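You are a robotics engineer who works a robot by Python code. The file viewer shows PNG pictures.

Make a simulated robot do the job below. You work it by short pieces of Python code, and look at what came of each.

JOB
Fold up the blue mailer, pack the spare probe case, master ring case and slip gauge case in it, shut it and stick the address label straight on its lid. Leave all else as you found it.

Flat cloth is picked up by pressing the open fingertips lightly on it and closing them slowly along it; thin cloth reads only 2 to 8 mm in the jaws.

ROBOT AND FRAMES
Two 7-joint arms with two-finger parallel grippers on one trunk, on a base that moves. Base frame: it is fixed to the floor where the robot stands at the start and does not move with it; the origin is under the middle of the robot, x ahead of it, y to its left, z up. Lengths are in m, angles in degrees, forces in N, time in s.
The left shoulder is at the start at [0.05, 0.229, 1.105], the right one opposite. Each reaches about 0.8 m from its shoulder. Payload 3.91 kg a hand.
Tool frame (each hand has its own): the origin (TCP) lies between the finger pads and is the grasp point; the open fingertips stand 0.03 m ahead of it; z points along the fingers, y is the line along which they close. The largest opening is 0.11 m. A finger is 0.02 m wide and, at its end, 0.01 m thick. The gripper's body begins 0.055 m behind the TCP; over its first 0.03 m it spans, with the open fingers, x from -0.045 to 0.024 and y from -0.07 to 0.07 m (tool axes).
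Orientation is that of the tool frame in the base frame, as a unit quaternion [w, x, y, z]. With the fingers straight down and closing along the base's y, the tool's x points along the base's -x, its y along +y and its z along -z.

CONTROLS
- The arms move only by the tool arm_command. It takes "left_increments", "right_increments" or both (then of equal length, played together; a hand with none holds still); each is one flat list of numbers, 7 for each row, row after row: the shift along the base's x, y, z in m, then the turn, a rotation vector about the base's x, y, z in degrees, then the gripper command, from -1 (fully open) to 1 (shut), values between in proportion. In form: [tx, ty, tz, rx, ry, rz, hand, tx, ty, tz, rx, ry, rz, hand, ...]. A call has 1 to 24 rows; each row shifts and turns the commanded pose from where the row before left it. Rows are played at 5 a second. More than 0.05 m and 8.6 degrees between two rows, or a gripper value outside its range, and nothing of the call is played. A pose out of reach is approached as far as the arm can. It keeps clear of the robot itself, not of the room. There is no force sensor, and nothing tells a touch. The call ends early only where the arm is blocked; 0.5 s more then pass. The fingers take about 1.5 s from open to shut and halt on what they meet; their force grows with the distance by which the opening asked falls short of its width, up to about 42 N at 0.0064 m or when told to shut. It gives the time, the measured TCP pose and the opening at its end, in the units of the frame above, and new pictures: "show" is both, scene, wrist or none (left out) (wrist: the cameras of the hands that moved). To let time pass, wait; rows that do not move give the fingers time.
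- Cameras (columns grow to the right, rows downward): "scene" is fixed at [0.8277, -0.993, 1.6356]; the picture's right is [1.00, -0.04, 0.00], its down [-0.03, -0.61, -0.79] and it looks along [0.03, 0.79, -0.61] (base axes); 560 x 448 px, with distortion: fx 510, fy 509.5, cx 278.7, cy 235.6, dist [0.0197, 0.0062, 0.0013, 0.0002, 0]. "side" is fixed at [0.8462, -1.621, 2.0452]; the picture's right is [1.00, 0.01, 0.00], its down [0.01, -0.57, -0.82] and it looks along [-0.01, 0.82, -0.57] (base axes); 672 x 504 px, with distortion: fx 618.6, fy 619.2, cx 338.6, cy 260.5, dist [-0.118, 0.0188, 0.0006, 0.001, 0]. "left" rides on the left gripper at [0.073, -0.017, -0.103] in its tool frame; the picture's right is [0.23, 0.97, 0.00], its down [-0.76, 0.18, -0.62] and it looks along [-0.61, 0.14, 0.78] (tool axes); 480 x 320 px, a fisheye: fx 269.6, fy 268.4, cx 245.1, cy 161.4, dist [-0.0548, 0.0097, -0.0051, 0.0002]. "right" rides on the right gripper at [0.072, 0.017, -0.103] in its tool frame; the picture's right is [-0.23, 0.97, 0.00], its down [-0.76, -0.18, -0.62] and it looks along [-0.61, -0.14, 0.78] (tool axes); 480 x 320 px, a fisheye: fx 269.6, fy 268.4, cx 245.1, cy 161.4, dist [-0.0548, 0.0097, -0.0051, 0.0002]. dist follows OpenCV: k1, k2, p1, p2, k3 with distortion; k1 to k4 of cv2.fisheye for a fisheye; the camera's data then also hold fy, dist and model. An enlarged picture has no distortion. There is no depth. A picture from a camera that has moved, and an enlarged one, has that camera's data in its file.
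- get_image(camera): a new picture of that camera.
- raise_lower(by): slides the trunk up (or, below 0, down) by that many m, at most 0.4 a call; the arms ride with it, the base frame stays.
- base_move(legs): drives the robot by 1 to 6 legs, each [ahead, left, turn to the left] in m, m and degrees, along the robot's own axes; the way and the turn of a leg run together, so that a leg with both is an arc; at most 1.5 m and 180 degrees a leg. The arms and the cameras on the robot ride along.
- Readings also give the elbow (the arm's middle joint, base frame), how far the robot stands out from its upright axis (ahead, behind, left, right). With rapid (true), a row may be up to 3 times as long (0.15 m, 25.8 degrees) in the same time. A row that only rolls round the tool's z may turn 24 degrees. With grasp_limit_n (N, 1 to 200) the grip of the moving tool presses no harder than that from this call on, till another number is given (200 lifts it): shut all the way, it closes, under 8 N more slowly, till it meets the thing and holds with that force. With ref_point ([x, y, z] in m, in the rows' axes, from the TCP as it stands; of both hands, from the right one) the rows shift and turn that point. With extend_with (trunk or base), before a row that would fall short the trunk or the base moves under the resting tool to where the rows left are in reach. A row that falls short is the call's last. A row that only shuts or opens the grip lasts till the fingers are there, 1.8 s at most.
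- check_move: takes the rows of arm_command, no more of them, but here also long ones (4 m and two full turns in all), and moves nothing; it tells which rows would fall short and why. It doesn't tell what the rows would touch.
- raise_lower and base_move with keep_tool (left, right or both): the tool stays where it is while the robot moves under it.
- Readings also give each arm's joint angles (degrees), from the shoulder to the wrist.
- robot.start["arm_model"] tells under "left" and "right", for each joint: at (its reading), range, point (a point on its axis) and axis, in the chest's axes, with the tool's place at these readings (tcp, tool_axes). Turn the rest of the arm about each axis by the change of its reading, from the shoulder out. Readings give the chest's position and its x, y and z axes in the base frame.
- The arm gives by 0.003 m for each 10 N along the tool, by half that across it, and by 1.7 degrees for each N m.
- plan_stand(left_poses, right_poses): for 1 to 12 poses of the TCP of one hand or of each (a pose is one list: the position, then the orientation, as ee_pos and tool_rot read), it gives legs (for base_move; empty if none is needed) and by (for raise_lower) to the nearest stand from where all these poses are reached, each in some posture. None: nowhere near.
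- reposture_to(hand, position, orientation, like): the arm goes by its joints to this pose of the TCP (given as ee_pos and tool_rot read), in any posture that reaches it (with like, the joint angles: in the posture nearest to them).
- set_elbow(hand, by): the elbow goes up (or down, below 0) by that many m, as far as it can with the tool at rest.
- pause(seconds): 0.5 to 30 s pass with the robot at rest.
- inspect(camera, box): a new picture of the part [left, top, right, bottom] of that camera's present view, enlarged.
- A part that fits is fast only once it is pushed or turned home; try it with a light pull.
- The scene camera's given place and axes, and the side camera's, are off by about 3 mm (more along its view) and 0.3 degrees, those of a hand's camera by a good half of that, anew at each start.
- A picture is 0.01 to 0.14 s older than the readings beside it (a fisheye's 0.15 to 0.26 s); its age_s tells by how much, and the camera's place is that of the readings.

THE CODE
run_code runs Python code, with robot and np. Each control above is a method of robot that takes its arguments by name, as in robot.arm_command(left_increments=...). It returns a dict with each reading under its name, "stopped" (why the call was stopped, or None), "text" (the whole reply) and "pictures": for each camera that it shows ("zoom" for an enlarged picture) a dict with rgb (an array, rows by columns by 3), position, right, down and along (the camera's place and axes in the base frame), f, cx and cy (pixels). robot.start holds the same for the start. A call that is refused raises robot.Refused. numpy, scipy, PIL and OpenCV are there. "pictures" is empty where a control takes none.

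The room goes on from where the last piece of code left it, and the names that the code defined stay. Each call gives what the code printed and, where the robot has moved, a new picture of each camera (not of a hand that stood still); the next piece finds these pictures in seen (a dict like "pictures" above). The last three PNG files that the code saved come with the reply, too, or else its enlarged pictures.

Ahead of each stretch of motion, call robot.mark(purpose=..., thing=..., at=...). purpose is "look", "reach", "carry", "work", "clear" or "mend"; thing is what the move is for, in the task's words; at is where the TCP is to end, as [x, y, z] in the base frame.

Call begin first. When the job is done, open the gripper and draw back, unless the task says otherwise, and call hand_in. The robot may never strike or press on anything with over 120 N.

Request:
begin()

```text
The code runs in /workdir/runs/start0.
t: 0.0
left_ee_pos: [0.4079, 0.3017, 1.0723]
left_tool_rot: [0.0, 0.0, 1.0, -0.001]
left_finger_gap: 0.1101
left_joint angles: [-26.6, 128.5, 37.2, 106.3, 123.7, -84.7, 35.8]
left_elbow: [0.1551, 0.464, 1.2774]
right_ee_pos: [0.4117, -0.0597, 1.0675]
right_tool_rot: [0.0, 0.001, 1.0, 0.0]
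right_finger_gap: 0.1099
right_joint angles: [94.9, 21.7, -67.6, 98.6, -81.3, 113.1, -100.4]
right_elbow: [0.3402, -0.325, 1.1377]
trunk travel left (down, up): [-0.325, 0.178]
robot x, y, heading: [0.0003, -0.0014, 0.0]
stands out: [0.457, 0.295, 0.539, 0.391]
chest position: [0.001, 0.0003, 1.105]
chest axes: [[1.0, 0.0, 0.0], [0.0, 1.0, 0.0], [0.0, 0.0, 1.0]]
at 0 s; pictures: scene, right, left, side
```

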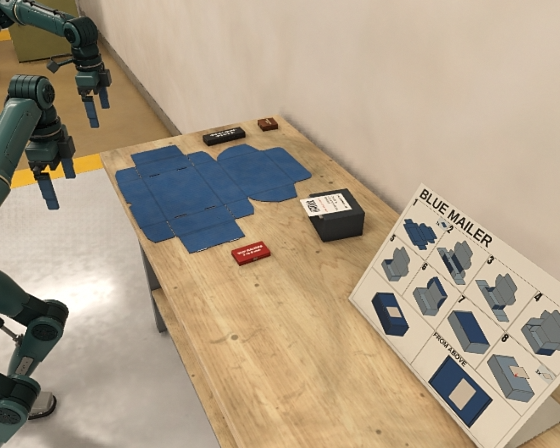

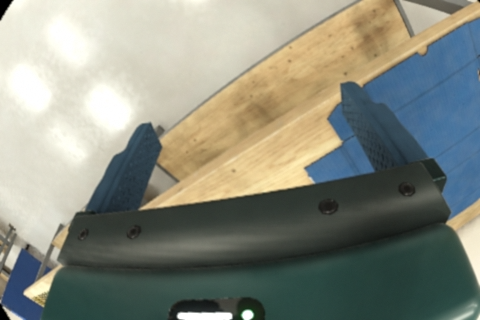

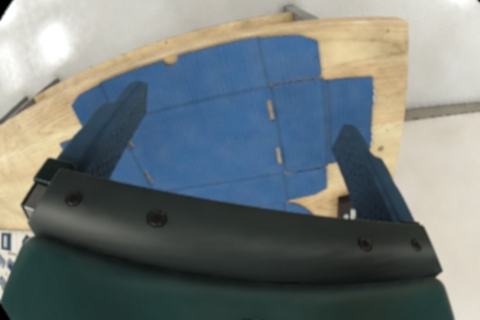

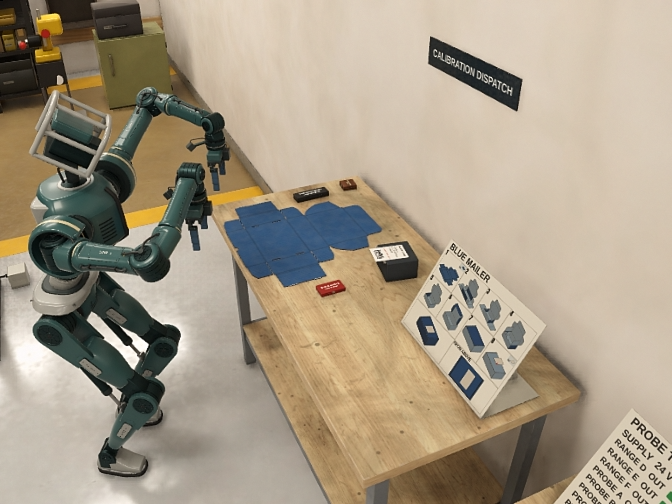

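```python
from PIL import Image
import os
def sv(p,name):
    Image.fromarray(np.asarray(p['rgb']).astype(np.uint8)).save(name)
r=robot.inspect(camera='scene',box=[340,170,560,448]); print(r['text']); sv(r['pictures']['zoom'],'a.png')
r=robot.inspect(camera='scene',box=[90,100,380,290]); print(r['text']); sv(r['pictures']['zoom'],'b.png')
print(robot.start.keys()); print(robot.start['arm_model'])
print({k:v for k,v in r['pictures']['zoom'].items() if k!='rgb'})
```

```text
1.61 times; it has an f, cx and cy of its own
1.93 times; it has an f, cx and cy of its own
dict_keys(['stopped', 'text', 't', 'left_ee_pos', 'left_tool_rot', 'left_finger_gap', 'left_joint angles', 'left_elbow', 'right_ee_pos', 'right_tool_rot', 'right_finger_gap', 'right_joint angles', 'right_elbow', 'trunk travel left (down, up)', 'robot x, y, heading', 'stands out', 'chest position', 'chest axes', 'pictures', 'arm_model'])
{'left': {'at': [-26.6, 128.52, 37.25, 106.27, 123.73, -84.71, 35.77], 'range': [[-66.0, 170.0], [-23.0, 147.0], [-147.0, 147.0], [2.0, 144.0], [-164.0, 164.0], [-115.0, 115.0], [-172.0, 172.0]], 'point': [[0.05, 0.1646, 0.0], [0.05, 0.229, 0.0], [0.0759, 0.3018, 0.0518], [0.1549, 0.464, 0.174], [0.2431, 0.4211, 0.1762], [0.408, 0.3026, 0.1575], [0.4081, 0.3026, 0.1025]], 'axis': [[0.0, -1.0, 0.0], [0.8942, 0.0, -0.4477], [-0.2788, -0.7824, -0.5569], [0.2623, 0.4958, -0.8279], [-0.8087, 0.5811, 0.0918], [-0.5836, -0.8121, -0.0004], [-0.0006, -0.0001, 1.0]], 'slides': [False, False, False, False, False, False, False], 'tcp': [0.4082, 0.3026, -0.0325], 'tool_axes': [[-1.0, -0.0011, -0.0006], [-0.0011, 1.0, 0.0001], [0.0006, 0.0001, -1.0]]}, 'right': {'at': [94.92, 21.65, -67.58, 98.55, -81.27, 113.13, -100.39], 'range': [[-66.0, 170.0], [-23.0, 147.0], [-147.0, 147.0], [2.0, 144.0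], [-164.0, 164.0], [-115.0, 115.0], [-172.0, 172.0]], 'point': [[0.05, -0.1646, 0.0], [0.05, -0.229, 0.0], [0.1361, -0.2633, 0.0074], [0.3432, -0.3262, 0.0329], [0.3784, -0.2441, 0.0734], [0.4122, -0.0596, 0.1535], [0.4122, -0.0596, 0.0985]], 'axis': [[0.0, -1.0, 0.0], [0.0857, 0.0, -0.9963], [0.926, -0.369, 0.0797], [-0.2194, -0.3545, 0.909], [0.166, 0.9045, 0.3928], [-0.9836, 0.1805, 0.0], [0.0, 0.0, -1.0]], 'slides': [False, False, False, False, False, False, False], 'tcp': [0.4122, -0.0596, -0.0365], 'tool_axes': [[-1.0, 0.0001, 0.0], [0.0001, 1.0, 0.0], [0.0, 0.0, -1.0]]}}
{'position': array([ 0.8277, -0.993 ,  1.6356]), 'right': array([ 0.9991, -0.0419,  0.    ]), 'down': array([-0.0258, -0.6142, -0.7887]), 'along': array([ 0.0331,  0.7881, -0.6147]), 'f': 986.6, 'cx': 364.1, 'cy': 301.2, 'age_s': 0.104}
at 0 s; pictures: a.png, b.png
```

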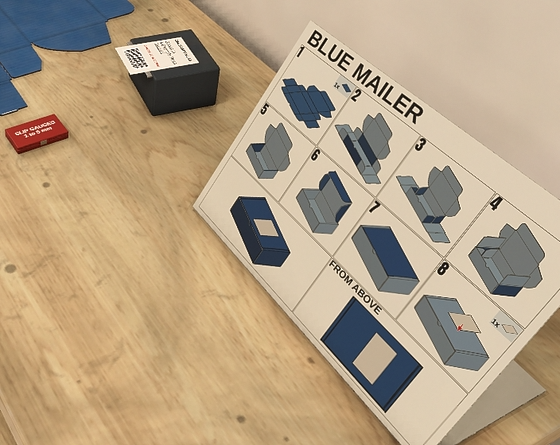

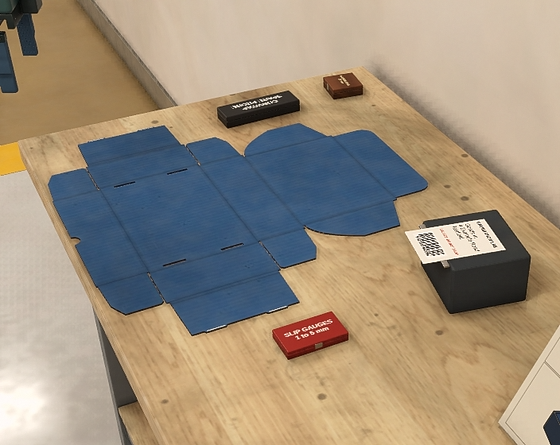

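```python
for n,b in zip('abc',[[395,200,485,290],[455,250,555,350],[375,240,455,330]]):
    r=robot.inspect(camera='scene',box=b); print(r['text']); sv(r['pictures']['zoom'],n+'.png')
```

```text
4.96 times; it has an f, cx and cy of its own
4.46 times; it has an f, cx and cy of its own
4.95 times; it has an f, cx and cy of its own
at 0 s; pictures: a.png, b.png, c.png
```

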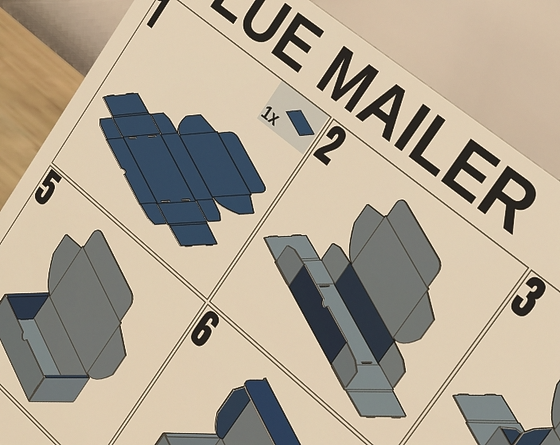

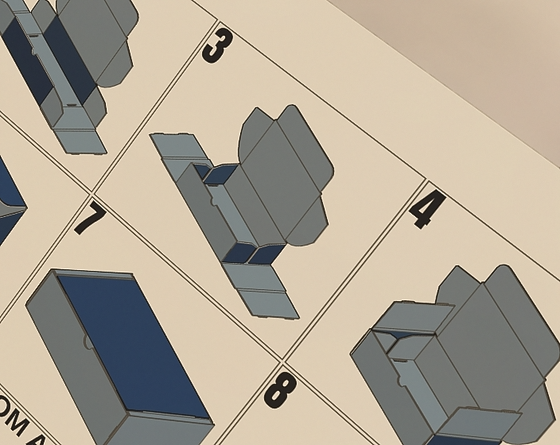

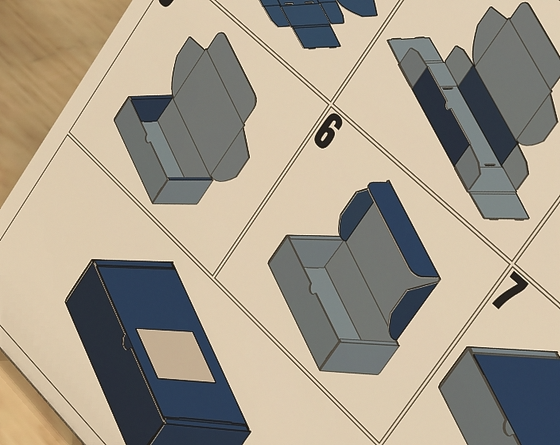

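```python
for n,b in zip('abc',[[490,285,560,365],[470,335,560,425],[415,325,505,435]]):
    r=robot.inspect(camera='scene',box=b); print(r['text']); sv(r['pictures']['zoom'],n+'.png')
```

```text
5.59 times; it has an f, cx and cy of its own
4.97 times; it has an f, cx and cy of its own
4.07 times; it has an f, cx and cy of its own
at 0 s; pictures: a.png, b.png, c.png
```

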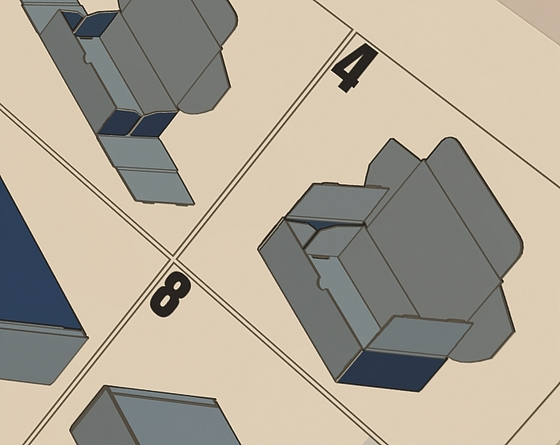

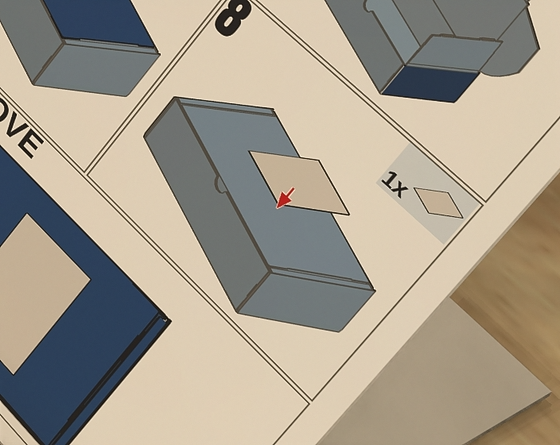

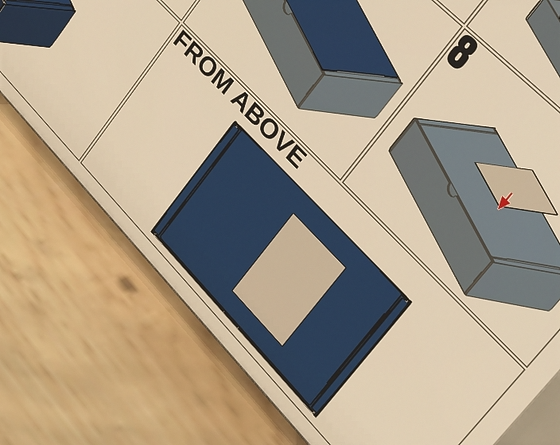

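```python
import cv2
from scipy.spatial.transform import Rotation as R
for k,p in robot.start['pictures'].items():
    print(k,{a:b for a,b in p.items() if a!='rgb'},p['rgb'].shape)
def cam_R(p): 
    M=np.array([p['right'],p['down'],p['along']],float)
    return M
def proj(p,X):
    X=np.atleast_2d(np.asarray(X,float))
    c=(X-np.asarray(p['position']))@cam_R(p).T
    fx=p['f'];fy=p.get('fy',fx);d=p.get('dist',None)
    x=c[:,0]/c[:,2];y=c[:,1]/c[:,2]
    if d is not None and len(d)==4:
        r=np.hypot(c[:,0],c[:,1]);th=np.arctan2(r,c[:,2])
        td=th*(1+d[0]*th**2+d[1]*th**4+d[2]*th**6+d[3]*th**8)
        x=c[:,0]/np.maximum(r,1e-9)*td;y=c[:,1]/np.maximum(r,1e-9)*td
    elif d is not None and len(d)==5:
        r2=x*x+y*y;k=1+d[0]*r2+d[1]*r2**2+d[4]*r2**3
        x,y=x*k+2*d[2]*x*y+d[3]*(r2+2*x*x), y*k+d[2]*(r2+2*y*y)+2*d[3]*x*y
    return np.stack([fx*x+p['cx'],fy*y+p['cy']],1)
def ray(p,uv):
    fx=p['f'];fy=p.get('fy',fx);d=p.get('dist',None)
    x=(uv[0]-p['cx'])/fx;y=(uv[1]-p['cy'])/fy
    if d is not None and len(d)==4:
        td=np.hypot(x,y);th=td
        for i in range(30): th=td/(1+d[0]*th**2+d[1]*th**4+d[2]*th**6+d[3]*th**8)
        v=np.array([x/max(td,1e-9)*np.sin(th),y/max(td,1e-9)*np.sin(th),np.cos(th)])
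    elif d is not None and len(d)==5:
        q=cv2.undistortPoints(np.array([[[x,y]]],float),np.eye(3),np.array(d,float))[0,0]
        v=np.array([q[0],q[1],1])
    else: v=np.array([x,y,1.])
    v=np.linalg.solve(cam_R(p),v)
    return np.asarray(p['position'],float),v/np.linalg.norm(v)
def onz(p,uv,z):
    o,v=ray(p,uv);return o+v*(z-o[2])/v[2]
def tri(*obs):
    A=np.zeros((3,3));b=np.zeros(3);rs=[ray(p,uv) for p,uv in obs]
    for o,v in rs:
        M=np.eye(3)-np.outer(v,v);A+=M;b+=M@o
    X=np.linalg.solve(A,b)
    return X,[float(np.linalg.norm(np.cross(X-o,v))) for o,v in rs]
def zoom(cam,box,name):
    r=robot.inspect(camera=cam,box=box);p=r['pictures']['zoom'];sv(p,name);return p
z1=zoom('scene',[95,130,235,260],'a.png')
z2=zoom('side',[205,180,345,300],'b.png')
z3=zoom('left',[200,0,420,220],'c.png')
```

```text
scene {'position': array([ 0.8277, -0.993 ,  1.6356]), 'right': array([ 0.9991, -0.0419,  0.    ]), 'down': array([-0.0258, -0.6142, -0.7887]), 'along': array([ 0.0331,  0.7881, -0.6147]), 'f': 510.0, 'cx': 278.7, 'cy': 235.6, 'fy': 509.5, 'dist': array([0.0197, 0.0062, 0.0013, 0.0002, 0.    ]), 'model': 'radial', 'age_s': 0.104} (448, 560, 3)
right {'position': array([ 0.3396, -0.0427,  1.1727]), 'right': array([ 2.283e-01,  9.736e-01, -7.000e-04]), 'down': array([ 0.7612, -0.178 ,  0.6237]), 'along': array([ 0.6071, -0.1429, -0.7817]), 'f': 269.6, 'cx': 245.1, 'cy': 161.4, 'fy': 268.4, 'dist': array([-0.0548,  0.0097, -0.0051,  0.0002]), 'model': 'fisheye', 'age_s': 0.223} (320, 480, 3)
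left {'position': array([0.3357, 0.2857, 1.1749]), 'right': array([-2.287e-01,  9.735e-01,  2.000e-04]), 'down': array([0.7608, 0.1786, 0.6239]), 'along': array([ 0.6072,  0.1429, -0.7816]), 'f': 269.6, 'cx': 245.1, 'cy': 161.4, 'fy': 268.4, 'dist': array([-0.0548,  0.0097, -0.0051,  0.0002]), 'model': 'fisheye', 'age_s': 0.173} (320, 480, 3)
side {'position': array([ 0.8462, -1.621 ,  2.0452]), 'right': array([0.9999, 0.0118, 0.    ]), 'down': array([ 0.0067, -0.5711, -0.8209]), 'along': array([-0.0097,  0.8208, -0.5711]), 'f': 618.6, 'cx': 338.6, 'cy': 260.5, 'fy': 619.2, 'dist': array([-0.118 ,  0.0188,  0.0006,  0.001 ,  0.    ]), 'model': 'radial', 'age_s': 0.116} (504, 672, 3)
at 0 s; pictures: a.png, b.png, c.png
```

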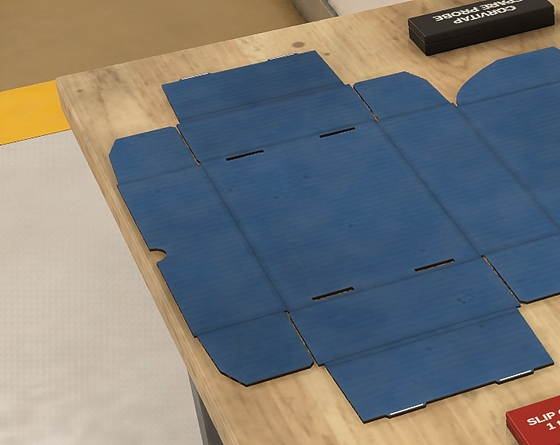

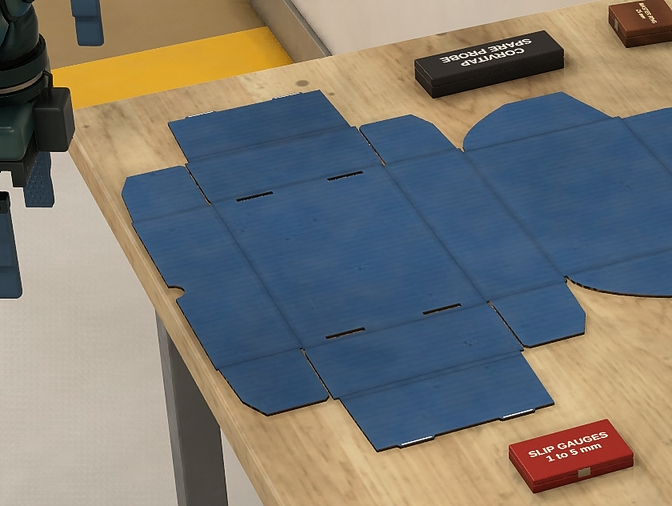

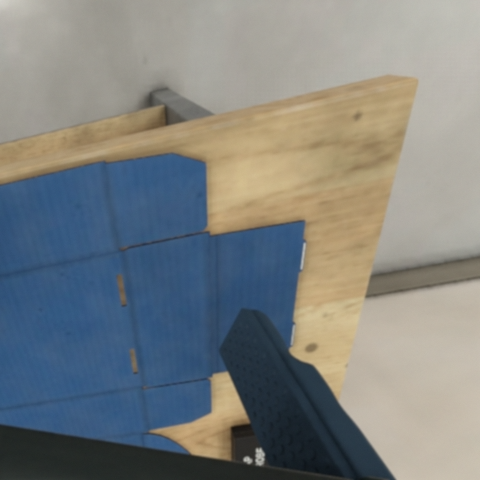

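```python
pts={'tabcorner':[(163,84),(168,122),(304,220)],'slot1':[(244.5,155),(254.5,196),(122,290)],'slot2':[(337,132),(345,176),(133.5,361)],'knot':[(299,44),(302,83),(311,348)],'tcorner':[(56,78),None,(417,79)]}
for k,v in pts.items():
    obs=[(p,u) for p,u in zip([z1,z2,z3],v) if u]
    print(k,tri(*obs), tri(obs[0],obs[-1]))
```

```text
tabcorner (array([0.40861239, 0.49914613, 0.81980374]), [0.002399446620610295, 0.0024936188599751384, 0.00012782296197187828]) (array([0.40850596, 0.49796141, 0.82274199]), [0.0006348128454384585, 0.0006348128454385669])
slot1 (array([0.50675142, 0.3654528 , 0.82068805]), [0.0019760604973706446, 0.0022965850482800426, 0.0011417488981994841]) (array([0.50615831, 0.36530767, 0.82295789]), [0.000585426960327885, 0.0005854269603280423])
slot2 (array([0.5851926 , 0.40179279, 0.82099227]), [0.0020535333908100954, 0.002889107273856691, 0.00168966816372392]) (array([0.58448956, 0.40171374, 0.82344805]), [0.0006784357655973657, 0.0006784357655975073])
knot (array([0.5271959 , 0.58145742, 0.81757315]), [0.001530472279793159, 0.003383784066523086, 0.0022126895252798785]) (array([0.52727898, 0.58118619, 0.81994668]), [0.0006542534164202063, 0.0006542534164197637])
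tcorner (array([0.30144877, 0.52289901, 0.81838016]), [0.0001133057278558648, 0.00011330572785571598]) (array([0.30144877, 0.52289901, 0.81838016]), [0.0001133057278558648, 0.00011330572785571598])
at 0 s; pictures: none, as the robot has not moved
```

```python
from PIL import ImageDraw
def rect(ps,z,org,ang,ur,vr,s=2000,grid=0.05):
    # picture: u (box depth axis) to the right, v up
    a=np.radians(ang);eu=np.array([np.cos(a),np.sin(a),0]);ev=np.array([-np.sin(a),np.cos(a),0])
    W=int((ur[1]-ur[0])*s);H=int((vr[1]-vr[0])*s)
    U,V=np.meshgrid(ur[0]+np.arange(W)/s,vr[1]-np.arange(H)/s)
    X=np.array([org[0],org[1],z])+U.reshape(-1,1)*eu+V.reshape(-1,1)*ev
    out=np.zeros((H,W,3),np.uint8)
    if isinstance(ps,dict): ps=[ps]
    for p in ps:
        q=proj(p,X).reshape(H,W,2).astype(np.float32)
        im=cv2.remap(np.asarray(p['rgb']).astype(np.uint8),q[...,0],q[...,1],cv2.INTER_CUBIC)
        h,w=p['rgb'].shape[:2]
        front=((X-p['position'])@p['along']).reshape(H,W)>0
        m=(q[...,0]>=1)&(q[...,0]<w-2)&(q[...,1]>=1)&(q[...,1]<h-2)&front
        out[m]=im[m]
    I=Image.fromarray(out);d=ImageDraw.Draw(I)
    if grid:
        for u in np.arange(np.ceil(ur[0]/grid-1e-6)*grid,ur[1],grid):
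            d.text(((u-ur[0])*s+2,2),'%d'%round(u*1000),fill=(255,255,0))
            for v in np.arange(np.ceil(vr[0]/grid-1e-6)*grid,vr[1],grid):
                x=(u-ur[0])*s;y=(vr[1]-v)*s
                d.line([x-3,y,x+3,y],fill=(255,255,0));d.line([x,y-3,x,y+3],fill=(255,255,0))
        for v in np.arange(np.ceil(vr[0]/grid-1e-6)*grid,vr[1],grid):
            d.text((2,(vr[1]-v)*s+2),'%d'%round(v*1000),fill=(255,255,0))
    return I
def tiles(cam,box,n=(3,2)):
    ps=[]
    w=(box[2]-box[0])/n[0];h=(box[3]-box[1])/n[1]
    for i in range(n[0]):
        for j in range(n[1]):
            b=[box[0]+i*w-4,box[1]+j*h-4,box[0]+(i+1)*w+4,box[1]+(j+1)*h+4]
            ps.append(robot.inspect(camera=cam,box=[int(x) for x in b])['pictures']['zoom'])
    return ps
T0=tiles('scene',[95,105,375,275],(3,2))
T1=tiles('side',[205,170,425,305],(2,2))
for p,uv in [(z1,(244.5,155)),(z1,(337,132)),(z1,(333,293.5)),(z1,(434,265))]: print(onz(p,uv,0.8225))
rect(T0,0.8225,(0.59,0.28),25,(-0.2,0.55),(-0.38,0.38),s=1500).save('a.png')
rect(T1,0.8225,(0.59,0.28),25,(-0.2,0.55),(-0.38,0.38),s=1500).save('b.png')
```

```text
[0.50564521 0.36534316 0.8225    ]
[0.58389474 0.40231409 0.8225    ]
[0.60786036 0.14892604 0.8225    ]
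[0.68582106 0.18550141 0.8225    ]
at 0 s; pictures: a.png, b.png
```

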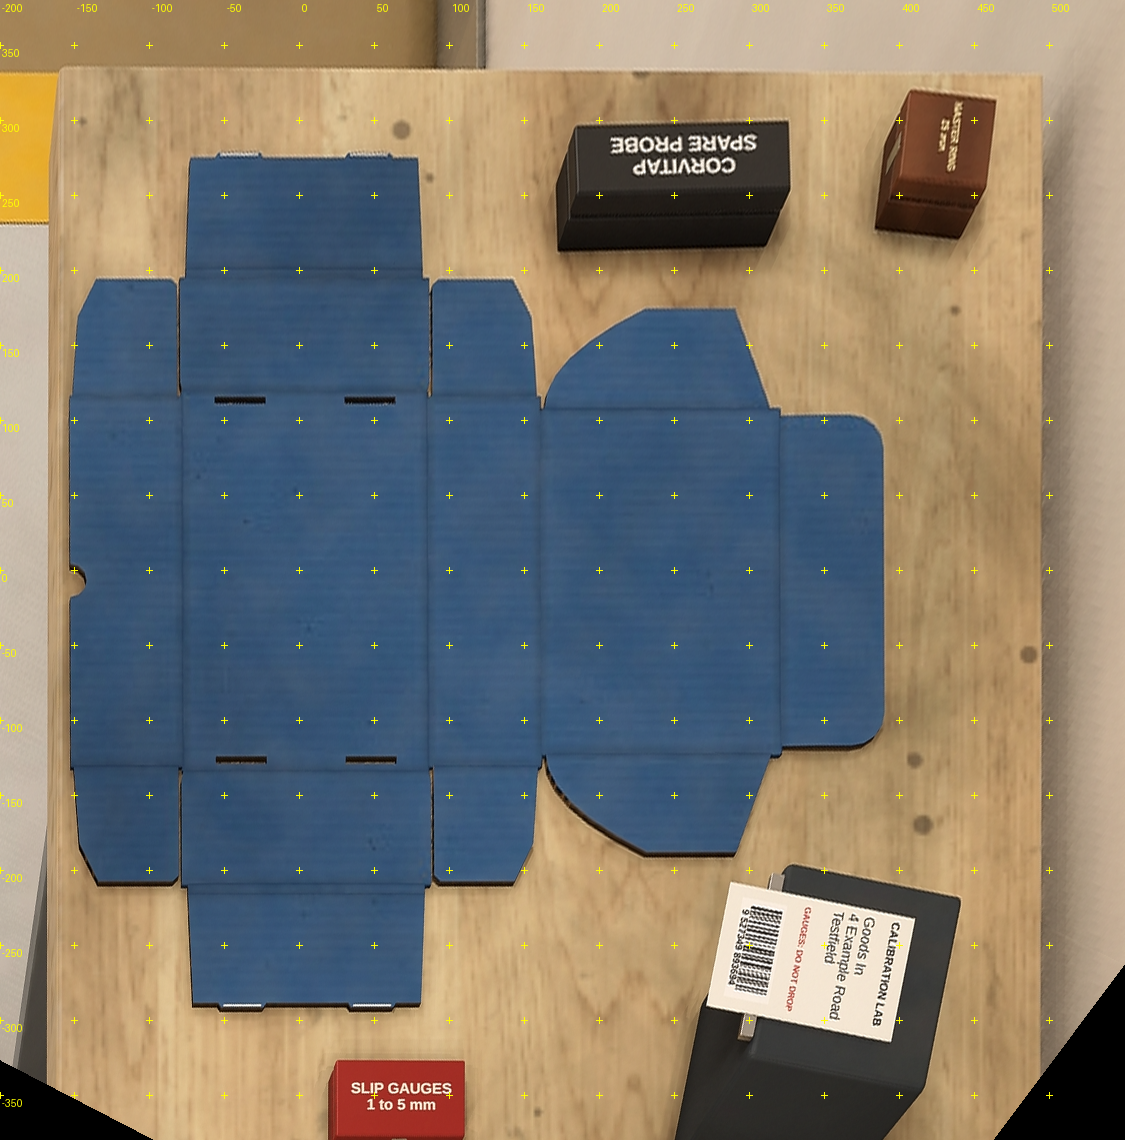

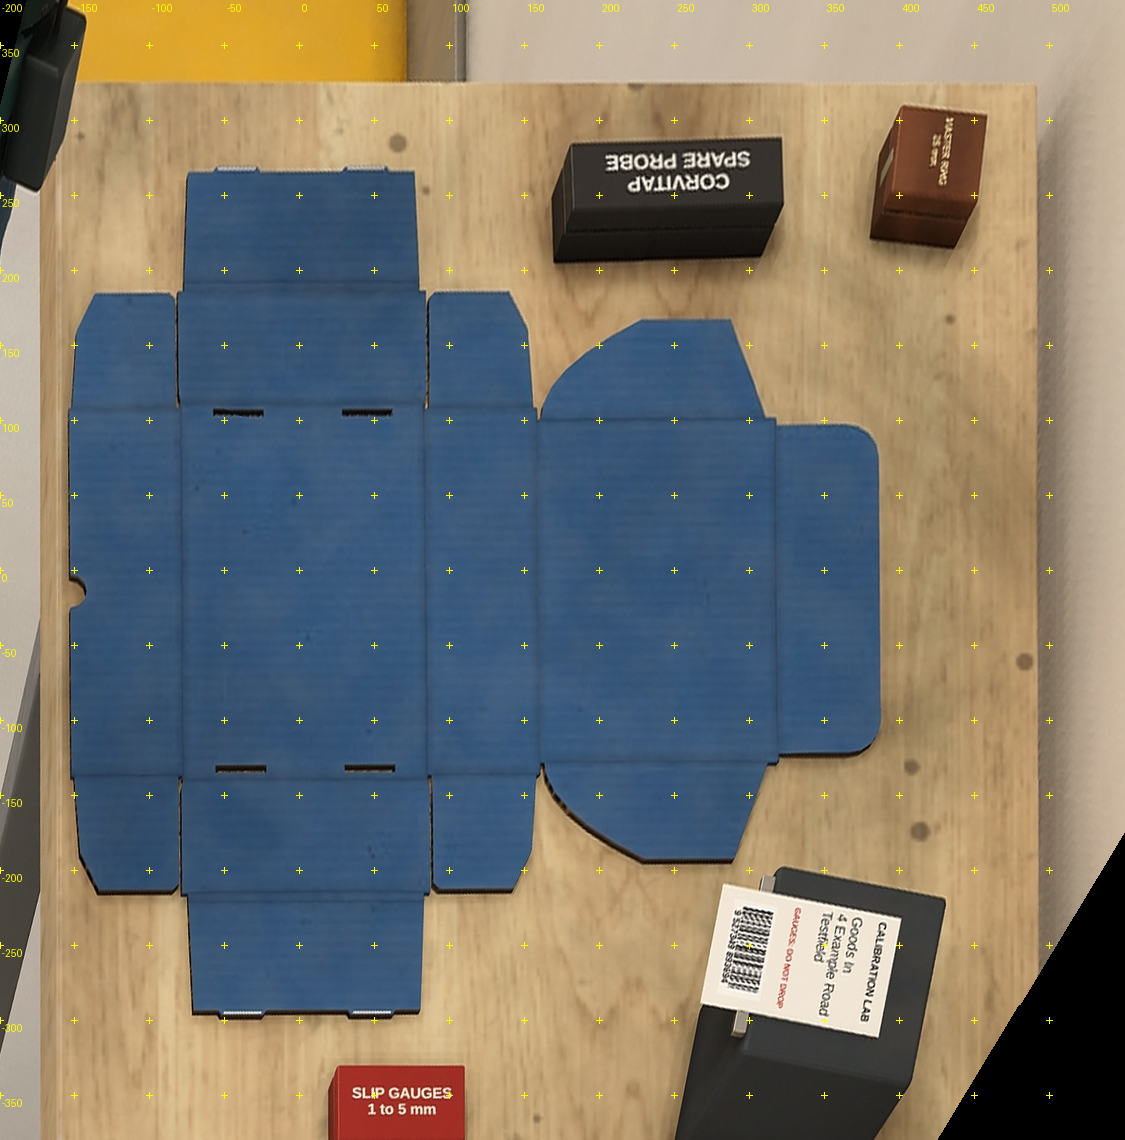

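```python
f1=zoom('scene',[10,130,100,220],'a.png')
f2=zoom('scene',[60,55,140,135],'b.png')
f3=zoom('right',[300,60,420,180],'c.png')
S=robot.start['pictures']
print(onz(S['side'],(147,468),0.02),onz(S['side'],(160,415),0.02))
print(tri((S['scene'],(66,318)),(S['side'],(180,350))))
print(tri((S['scene'],(34,412)),(S['side'],(161,408))))
```

```text
[ 0.07399582 -0.14729451  0.02      ] [0.06154915 0.12577211 0.02      ]
(array([0.17259325, 0.21183621, 0.3454117 ]), [0.020224681604757988, 0.020224681604757936])
(array([ 0.19510517, -0.15347766,  0.38605796]), [0.004488138741573122, 0.004488138741573021])
at 0 s; pictures: a.png, b.png, c.png
```

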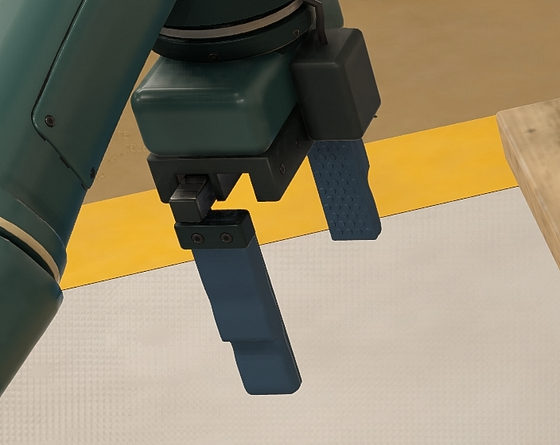

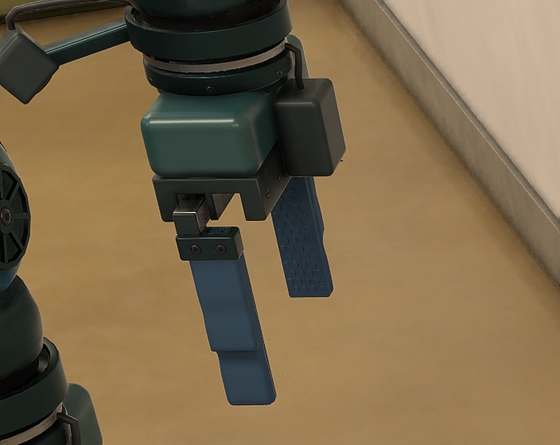

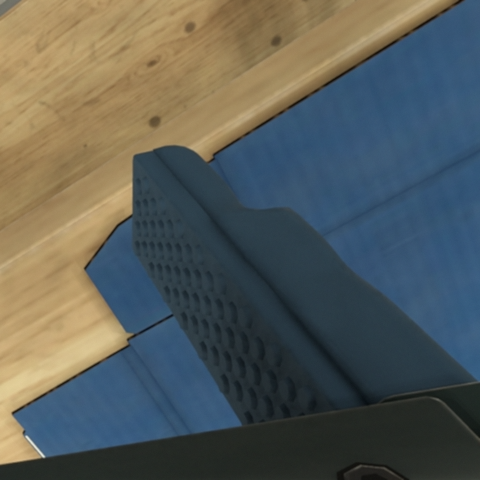

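```python
AM=robot.start['arm_model']
def fk(h,q):
    m=AM[h];Rm=np.eye(3);t=np.zeros(3);P=[];Ax=[]
    for i in range(7):
        a=Rm@np.array(m['axis'][i]);p=Rm@np.array(m['point'][i])+t
        P.append(p);Ax.append(a/np.linalg.norm(a))
        Ri=R.from_rotvec(Ax[-1]*np.radians(q[i]-m['at'][i])).as_matrix()
        Rm=Ri@Rm;t=Ri@(t-p)+p
    return Rm@np.array(m['tcp'])+t, Rm@np.array(m['tool_axes']).T, np.array(P),np.array(Ax)
ANG=25.1;ORG=np.array([0.5966,0.2752]);ZT=0.8195
def Bm(ang=None):
    return R.from_euler('z',ANG if ang is None else ang,degrees=True).as_matrix()
def W(p): return np.array([ORG[0],ORG[1],ZT])+Bm()@(np.array(p,float)/1000)
def Bx(X): return Bm().T@(np.array(X)-np.array([ORG[0],ORG[1],ZT]))*1000
g1=zoom('side',[60,220,360,500],'a.png')
g2=zoom('scene',[290,170,380,250],'b.png')
g3=zoom('side',[355,225,435,290],'c.png')
print(Bx(tri((S['scene'],(152,292)),(S['side'],(244,327)))[0]))
```

```text
[-103.09302535  247.3183661  -579.03999793]
at 0 s; pictures: a.png, b.png, c.png
```

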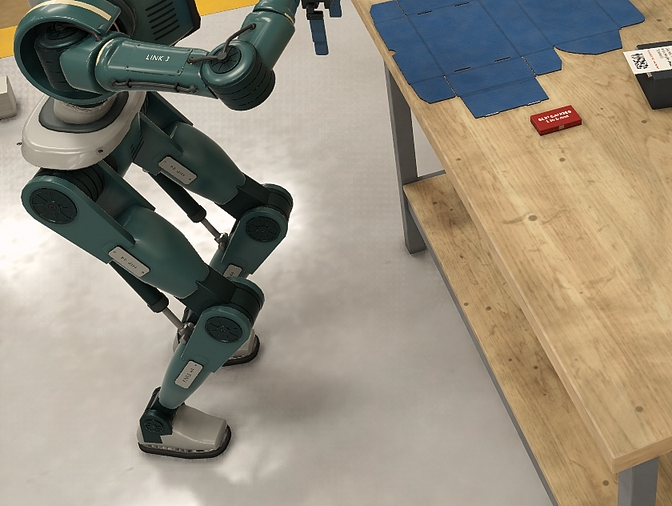

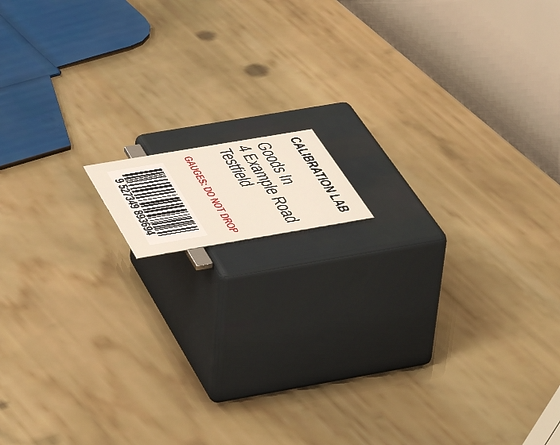

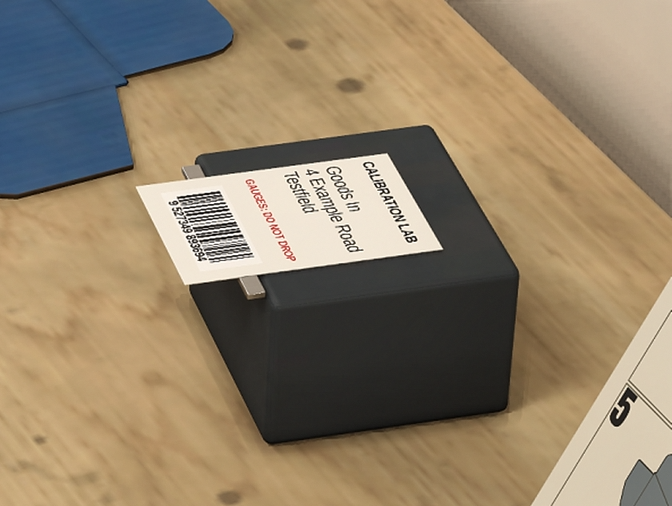

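```python
from scipy.optimize import least_squares
def ori(d,c):
    z=np.array(d,float);z/=np.linalg.norm(z);x=np.array(c,float);x=x-z*(x@z);x/=np.linalg.norm(x)
    return np.stack([x,np.cross(z,x),z],1)
def rot(ax,deg):
    a={'u':[1,0,0],'v':[0,1,0],'z':[0,0,1]}[ax] if isinstance(ax,str) else ax
    a=np.array(a,float);return R.from_rotvec(a/np.linalg.norm(a)*np.radians(deg)).as_matrix()
DOWN=ori([0,0,-1],[-1,0,0])
def ik(h,p,Rt,q0,wc=0.02):
    rg=np.array(AM[h]['range'],float);mid=rg.mean(1);hw=(rg[:,1]-rg[:,0])/2
    def f(q):
        t,Rm,_,_=fk(h,q)
        return np.r_[(t-p)*1000,R.from_matrix(Rm@Rt.T).as_rotvec()*200,wc*(q-q0),0.8*((q-mid)/hw)**4]
    s=least_squares(f,np.clip(q0,rg[:,0]+.1,rg[:,1]-.1),bounds=(rg[:,0],rg[:,1]))
    return s.x,np.linalg.norm(s.fun[:3]),np.degrees(np.linalg.norm(s.fun[3:6])/200)
def test(h,poses,u0,zc,q0=None,v0=0):
    q=np.array(AM[h]['at']) if q0 is None else np.array(q0)
    for n,tip,Rt in poses:
        p=np.array(tip)/1000-Rt[:,2]*0.03+np.array([-u0,-v0,ZT-zc])
        q,e,er=ik(h,p,Rt,q)
        print('  %-10s e %.0f %.0f'%(n,e,er),np.round(q),'elbow',np.round(fk(h,q)[2][3]+[u0,v0,zc-ZT],2))
# rot('v',-a): hand leans toward the robot; rot('u',a): hand leans to the right
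PR=[('fscoop',(-110,-50,10),rot('v',-15)@rot('z',90)@DOWN),('fover',(-20,-50,70),rot('v',10)@rot('z',90)@DOWN),
('dust',(250,-130,10),rot('v',-25)@rot('u',15)@DOWN),('dustup',(130,-115,150),rot('v',-75)@DOWN),('sscoop',(0,-235,10),rot('u',15)@DOWN),('sroll',(0,-60,60),rot('u',-20)@DOWN)]
PL=[('pin',(20,70,3),rot('u',-20)@DOWN),('sscoop',(0,235,10),rot('u',-15)@DOWN),('sroll',(0,60,60),rot('u',20)@DOWN),('probe',(230,235,5),rot('v',-25)@DOWN)]
for u0,zc in [(-0.42,1.105),(-0.42,1.2),(-0.39,1.2)]:
    print(u0,zc);test('right',PR,u0,zc);test('left',PL,u0,zc)
```

```text
-0.42 1.105
  fscoop     e 0 0 [  89.   23. -103.  133. -114.   86. -157.] elbow [-0.08 -0.33  0.27]
  fover      e 31 14 [  84.   22.  -82.  108.  -90.   99. -172.] elbow [-0.08 -0.33  0.26]
  dust       e 0 0 [  75.   26.  -78.   64. -107.   60. -146.] elbow [-0.09 -0.35  0.21]
  dustup     e 0 0 [ 120.   21. -139.  125. -164.   78.  -46.] elbow [-0.11 -0.33  0.42]
  sscoop     e 0 0 [ 100.   62. -114.  111.  -80.   63. -136.] elbow [-0.21 -0.49  0.31]
  sroll      e 0 0 [ 108.    8. -114.   94.  -77.   88. -100.] elbow [-0.07 -0.26  0.37]
  pin        e 20 3 [-66. 147.  46. 109. 115. -35.  56.] elbow [-0.12  0.39  0.38]
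  sscoop     e 0 0 [-57. 129.  34. 111. 116. -47.  38.] elbow [-0.19  0.46  0.38]
  sroll      e 71 19 [-66. 147.  65. 117.  98. -73.  78.] elbow [-0.12  0.38  0.39]
  probe      e 36 5 [-66. 147.  37.  85.  94. -32.  51.] elbow [-0.12  0.39  0.38]
-0.42 1.2
  fscoop     e 0 0 [  82.   20. -118.  126. -129.   77. -154.] elbow [-0.08 -0.32  0.33]
  fover      e 25 15 [ 100.   18. -119.  108.  -90.   63. -172.] elbow [-0.07 -0.31  0.42]
  dust       e 0 0 [  80.   21. -109.   54.  -86.   37. -149.] elbow [-0.08 -0.32  0.32]
  dustup     e 7 4 [ 109.    9. -147.  116. -164.   83.  -34.] elbow [-0.07 -0.26  0.47]
  sscoop     e 0 0 [  88.   57. -117.  104.  -87.   52. -137.] elbow [-0.19 -0.48  0.36]
  sroll      e 0 0 [  95.    7. -117.   91.  -88.   83.  -98.] elbow [-0.06 -0.25  0.4 ]
  pin        e 74 7 [-66. 147.  33. 113. 110. -19.  55.] elbow [-0.12  0.39  0.47]
  sscoop     e 0 0 [-66. 143.  21. 104. 127. -25.  27.] elbow [-0.13  0.41  0.47]
  sroll      e 98 22 [-66. 147.  51. 119.  91. -56.  80.] elbow [-0.12  0.38  0.48]
  probe      e 92 8 [-66. 147.  26.  91.  82. -18.  64.] elbow [-0.12  0.39  0.47]
-0.39 1.2
  fscoop     e 0 0 [  81.   17. -119.  130. -132.   80. -148.] elbow [-0.04 -0.31  0.32]
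  fover      e 20 11 [  98.   19. -116.  112.  -90.   66. -172.] elbow [-0.04 -0.31  0.41]
  dust       e 0 0 [  80.   27. -109.   66.  -96.   37. -138.] elbow [-0.06 -0.35  0.33]
  dustup     e 7 4 [ 109.    8. -147.  121. -164.   88.  -32.] elbow [-0.04 -0.26  0.47]
  sscoop     e 0 0 [  91.   60. -122.  111.  -90.   49. -133.] elbow [-0.17 -0.49  0.37]
  sroll      e 0 0 [  97.    7. -118.   97.  -87.   82.  -92.] elbow [-0.03 -0.25  0.41]
  pin        e 67 6 [-66. 147.  32. 117. 103. -18.  63.] elbow [-0.09  0.39  0.47]
  sscoop     e 0 0 [-66. 137.  23. 111. 111. -27.  40.] elbow [-0.12  0.43  0.46]
  sroll      e 94 22 [-66. 147.  52. 123.  90. -57.  83.] elbow [-0.09  0.38  0.48]
  probe      e 75 7 [-66. 147.  26.  94.  77. -19.  71.] elbow [-0.09  0.39  0.47]
at 0 s; pictures: none, as the robot has not moved
```

```python
rng=np.random.default_rng(0)
def branches(h,tip,Rt,u0,zc,n=40,v0=0):
    rg=np.array(AM[h]['range'],float);out=[]
    p=np.array(tip)/1000-Rt[:,2]*0.03+np.array([-u0,-v0,ZT-zc])
    for i in range(n):
        q,e,er=ik(h,p,Rt,rng.uniform(rg[:,0],rg[:,1]),wc=0.0005)
        if e<1 and er<1 and not any(np.abs(q-o).max()<15 for o in out): out.append(q)
    for q in out: print('   ',np.round(q),'elbow',np.round(fk(h,q)[2][3]+[u0,v0,zc-ZT],2))
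    return out
print('L pin');bl=branches('left',*PL[0][1:],-0.42,1.16)
print('R fscoop');br=branches('right',*PR[0][1:],-0.42,1.16)
for q in bl: print('L');test('left',PL,-0.42,1.16,q)
for q in br: print('R');test('right',PR,-0.42,1.16,q)
```

```text
L pin
    [  71.   38.  -89.  101.  -97.   64. -119.] elbow [-0.13  0.4   0.26]
    [ 66.  38. -82. 101.  79. -69.  61.] elbow [-0.13  0.4   0.24]
R fscoop
    [  37.   22.  -70.  130. -149.  114.  172.] elbow [-0.19 -0.33  0.11]
    [-10. -19. -33. 130. 149. 113. 102.] elbow [-0.4  -0.12  0.05]
    [  82.   22. -110.  130.   55.  -84.   23.] elbow [-0.08 -0.33  0.29]
    [  97.   15. -123.  130. -120.   70. -148.] elbow [-0.07 -0.29  0.37]
    [  -8.  -16.  -34.  130.  -28. -115.  -75.] elbow [-0.4  -0.13  0.05]
L
  pin        e 0 0 [  71.   38.  -89.  101.  -97.   64. -119.] elbow [-0.13  0.4   0.26]
  sscoop     e 0 0 [  71.   62.  -88.  107.  -92.   68. -136.] elbow [-0.21  0.49  0.29]
  sroll      e 0 0 [  89.   12. -102.   93.  -95.   98.  -98.] elbow [-0.06  0.27  0.33]
  probe      e 0 0 [  82.   34. -102.   69. -109.   53. -135.] elbow [-0.11  0.39  0.3 ]
L
  pin        e 0 0 [ 66.  38. -82. 101.  79. -69.  61.] elbow [-0.13  0.4   0.24]
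  sscoop     e 0 0 [ 65.  61. -81. 107.  86. -71.  43.] elbow [-0.22  0.49  0.27]
  sroll      e 0 0 [  86.   12.  -98.   93.   82. -101.   81.] elbow [-0.06  0.27  0.31]
  probe      e 0 0 [ 79.  34. -97.  69.  68. -55.  43.] elbow [-0.11  0.39  0.29]
R
  fscoop     e 0 0 [  37.   22.  -70.  130. -149.  114.  172.] elbow [-0.19 -0.33  0.11]
  fover      e 0 0 [  59.   18.  -61.   98. -109.  114.  161.] elbow [-0.11 -0.31  0.19]
  dust       e 7 6 [  47.   -4.    3.   57. -164.   79.  172.] elbow [-0.13 -0.21  0.14]
  dustup     e 20 14 [  -1.  -23.    2.  120. -164.   41.  145.] elbow [-0.36 -0.11  0.05]
  sscoop     e 29 12 [  13.   -1.   13.  111. -164.  115.  172.] elbow [-0.28 -0.23  0.04]
  sroll      e 72 45 [  24.   -0.  -18.  105. -164.  115.  172.] elbow [-0.23 -0.22  0.07]
R
  fscoop     e 0 0 [-10. -19. -33. 130. 149. 113. 102.] elbow [-0.4  -0.12  0.05]
  fover      e 55 21 [ 14. -23. -16. 108. 160. 115. 100.] elbow [-0.28 -0.1   0.07]
  dust       e 0 0 [ 51. -21.  31.  60. 164.  80. 163.] elbow [-0.13 -0.13  0.17]
  dustup     e 2 1 [  1. -23.  -9. 121. 162.  48. 172.] elbow [-0.34 -0.11  0.06]
  sscoop     e 28 10 [ 23. -23.  29. 109. 160. 115. 150.] elbow [-0.24 -0.12  0.08]
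  sroll      e 41 18 [ 14. -23. -22. 106. 137. 115. 172.] elbow [-0.28 -0.1   0.07]
R
  fscoop     e 0 0 [  82.   22. -110.  130.   55.  -84.   23.] elbow [-0.08 -0.33  0.29]
  fover      e 0 0 [ 83.  23. -92.  98.  93. -89. -16.] elbow [-0.08 -0.33  0.31]
  dust       e 0 0 [ 73.  25. -84.  60.  76. -52.  32.] elbow [-0.09 -0.34  0.26]
  dustup     e 0 0 [ 55.  38. -79. 121. -13. -80.  83.] elbow [-0.16 -0.41  0.2 ]
  sscoop     e 0 0 [ 46.  58. -57. 107.  79. -81.  42.] elbow [-0.23 -0.48  0.22]
  sroll      e 0 0 [  76.   13.  -87.   93.   73. -111.   79.] elbow [-0.07 -0.28  0.27]
R
  fscoop     e 0 0 [  97.   15. -123.  130. -120.   70. -148.] elbow [-0.07 -0.29  0.37]
  fover      e 27 15 [  95.   22. -105.  109.  -90.   78. -172.] elbow [-0.08 -0.33  0.36]
  dust       e 0 0 [  79.   25.  -98.   59.  -94.   46. -146.] elbow [-0.09 -0.34  0.28]
  dustup     e 3 2 [ 116.   11. -147.  120. -164.   80.  -35.] elbow [-0.09 -0.28  0.46]
  sscoop     e 0 0 [  94.   59. -118.  107.  -83.   56. -137.] elbow [-0.2  -0.49  0.34]
  sroll      e 0 0 [ 101.    7. -117.   93.  -82.   84.  -99.] elbow [-0.06 -0.25  0.39]
R
  fscoop     e 0 0 [  -8.  -16.  -34.  130.  -28. -115.  -75.] elbow [-0.4  -0.13  0.05]
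  fover      e 55 21 [  14.  -23.  -16.  108.  -20. -115.  -80.] elbow [-0.28 -0.1   0.07]
  dust       e 0 0 [ 47. -14.  17.  60.  -4. -81.  -9.] elbow [-0.13 -0.16  0.15]
  dustup     e 0 0 [  5. -11. -17. 121. -24. -54.  11.] elbow [-0.33 -0.17  0.04]
  sscoop     e 0 0 [  20.   26.   -9.  107.   48. -115.   25.] elbow [-0.26 -0.36  0.08]
  sroll      e 0 0 [  71.   12.  -81.   93.   68. -115.   77.] elbow [-0.08 -0.27  0.24]
at 0 s; pictures: none, as the robot has not moved
```

```python
def q2R(q): return R.from_quat([q[1],q[2],q[3],q[0]]).as_matrix()
def R2q(M):
    x=R.from_matrix(M).as_quat();return [float(x[3]),float(x[0]),float(x[1]),float(x[2])]
LAST={}
def show(r,hs=('left','right')):
    global LAST
    LAST=r
    print('t %.1f'%r['t'],'stopped',r['stopped'])
    for h in hs:
        Rm=Bm().T@q2R(r[h+'_tool_rot']);p=Bx(r[h+'_ee_pos'])
        print(' ',h[0],'tcp',np.round(p,1),'tip',np.round(p+30*Rm[:,2],1),'z',np.round(Rm[:,2],2),'x',np.round(Rm[:,0],2),'gap %.1f'%(r[h+'_finger_gap']*1000),np.round(r[h+'_joint angles']))
tgt=W((-420,0,0))[:2]-np.array([0.0003,-0.0014]);th=np.radians(ANG)
al=R.from_euler('z',-th/2).as_matrix()[:2,:2]@tgt/(np.sin(th/2)/(th/2));print(al)
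robot.mark(purpose='reach',thing='blue mailer',at=list(W((-10,-60,310))))
r=robot.raise_lower(by=0.06)
r=robot.base_move(legs=[[float(al[0]),float(al[1]),ANG]]);print(r['text']);show(r)
```

```text
[0.23405757 0.04955306]
t: 3.4
left_ee_pos: [0.4591, 0.5448, 1.1322]
left_tool_rot: [-0.001, -0.217, 0.976, 0.0]
left_finger_gap: 0.1101
left_joint angles: [-26.6, 128.6, 37.2, 106.2, 123.8, -84.7, 35.7]
left_elbow: [0.16, 0.5829, 1.3388]
right_ee_pos: [0.6151, 0.2182, 1.128]
right_tool_rot: [0.0, -0.216, 0.976, 0.0]
right_finger_gap: 0.1099
right_joint angles: [95.0, 21.7, -67.7, 98.6, -81.2, 113.0, -100.4]
right_elbow: [0.6655, -0.0519, 1.2001]
trunk travel left (down, up): [-0.385, 0.118]
robot x, y, heading: [0.2145, 0.1001, 24.9]
stands out: [0.458, 0.295, 0.539, 0.391]
chest position: [0.2165, 0.0965, 1.1643]
chest axes: [[0.9061, 0.423, -0.0003], [-0.423, 0.9061, -0.0002], [0.0002, 0.0004, 1.0]]
t 3.4 stopped None
  l tcp [-10.2 302.5 312.7] tip [-10.2 302.5 282.7] z [-0.  0. -1.] x [-1.  0.  0.] gap 110.1 [-27. 129.  37. 106. 124. -85.  36.]
  r tcp [ -7.4 -59.5 308.5] tip [ -7.4 -59.5 278.5] z [ 0.  0. -1.] x [-1.  0.  0.] gap 109.9 [  95.   22.  -68.   99.  -81.  113. -100.]
at 3 s; pictures: scene, right, left, side
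```

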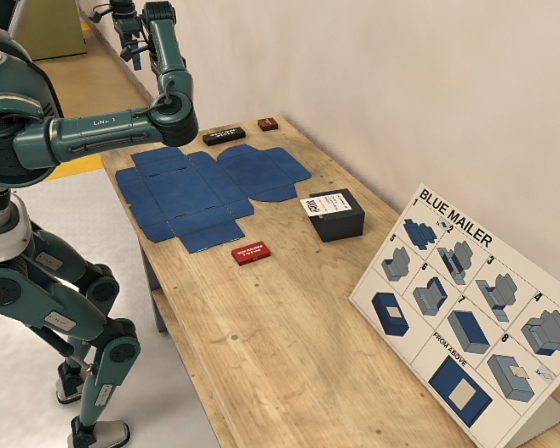

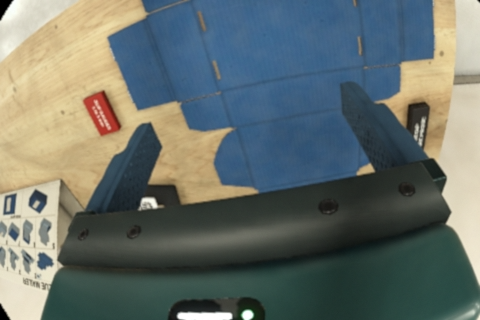

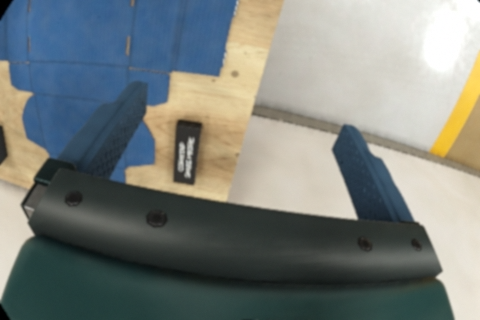

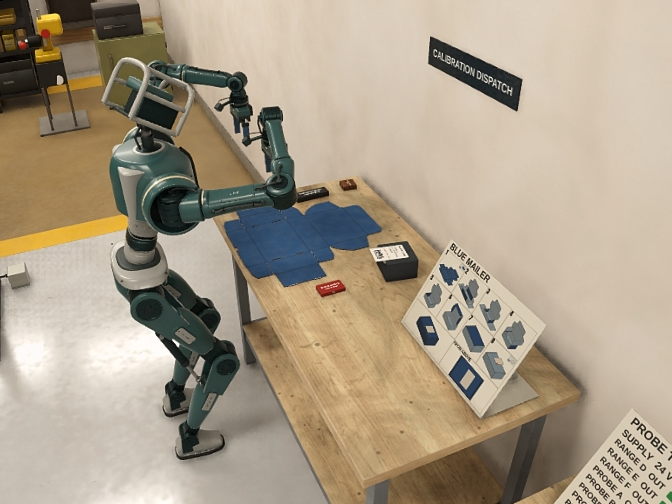

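```python
CMD={};GR={'left':-1.,'right':-1.}
def g2c(gap): return float(np.clip(1-2*gap/110.,-1,1))
def tcp_from(pt,Rt,off):  # off: point in tool axes (mm)
    return np.array(pt,float)-Rt@np.array(off,float)
def repost(h,p,Rt,like):
    r=robot.reposture_to(hand=h,position=[float(x) for x in W(p)],orientation=R2q(Bm()@Rt),like=[float(x) for x in like])
    CMD[h]=(W(p),Bm()@Rt);return r
RF=rot('v',-7)@rot('z',90)@DOWN
print(RF)
RP=rot('u',-15)@DOWN
robot.mark(purpose='reach',thing='front wall of the blue mailer',at=list(W((-145,-55,140))))
r=repost('right',(-145,-55,140),RF,[82,22,-110,130,55,-84,23]);show(r)
robot.mark(purpose='reach',thing='base of the blue mailer',at=list(W((20,110,150))))
r=repost('left',(20,110,150),RP,[70,38,-88,101,79,-66,61]);show(r)
```

```text
[[-2.20389518e-16 -9.92546152e-01  1.21869343e-01]
 [-1.00000000e+00  2.22044605e-16  0.00000000e+00]
 [-2.70604302e-17 -1.21869343e-01 -9.92546152e-01]]
t 8.5 stopped None
  l tcp [-10.1 302.4 313.1] tip [-10.1 302.4 283.1] z [-0.  0. -1.] x [-1.  0.  0.] gap 110.1 [-27. 128.  38. 106. 123. -85.  36.]
  r tcp [-144.1  -54.6  139.3] tip [-140.5  -54.7  109.5] z [ 0.12 -0.   -0.99] x [-0. -1.  0.] gap 109.9 [ 90.  25. -95. 136.  81. -89.  21.]
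t 12.7 stopped None
  l tcp [ 20.1 111.6 149.3] tip [ 20.  103.8 120.3] z [-0.   -0.26 -0.97] x [-1. -0.  0.] gap 110.1 [ 81.  42. -80. 107.  91. -82.  64.]
  r tcp [-144.1  -54.5  139.6] tip [-140.5  -54.6  109.8] z [ 0.12 -0.   -0.99] x [-0. -1.  0.] gap 109.9 [ 91.  25. -94. 136.  82. -89.  21.]
at 13 s; pictures: scene, right, left, side
```

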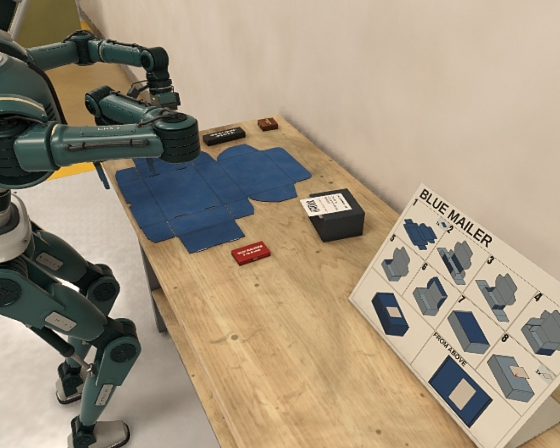

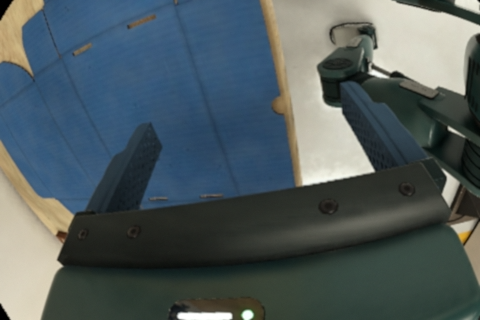

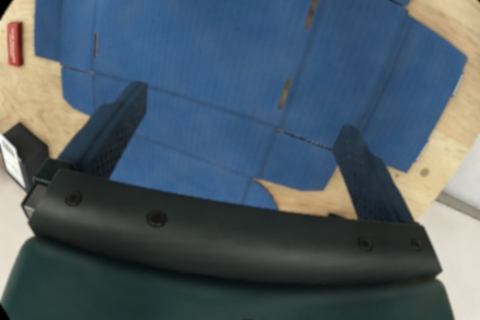

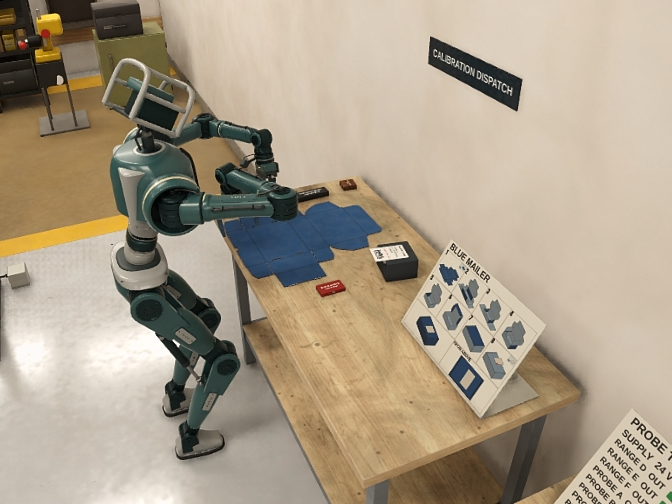

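```python
def ht(cam,n=(3,2),box=(4,4,476,240)): return tiles(cam,list(box),n)
HR=ht('right');HL=ht('left')
rect(HR,0.8225,ORG,ANG,(-0.2,0.2),(-0.22,0.22),s=2200,grid=0.02).save('a.png')
rect(HL,0.8225,ORG,ANG,(-0.12,0.24),(-0.22,0.32),s=2000,grid=0.02).save('b.png')
rect(T0,0.8225,ORG,ANG,(-0.2,0.2),(-0.22,0.22),s=2200,grid=0.02).save('c.png')
```

```text
at 13 s; pictures: a.png, b.png, c.png
```

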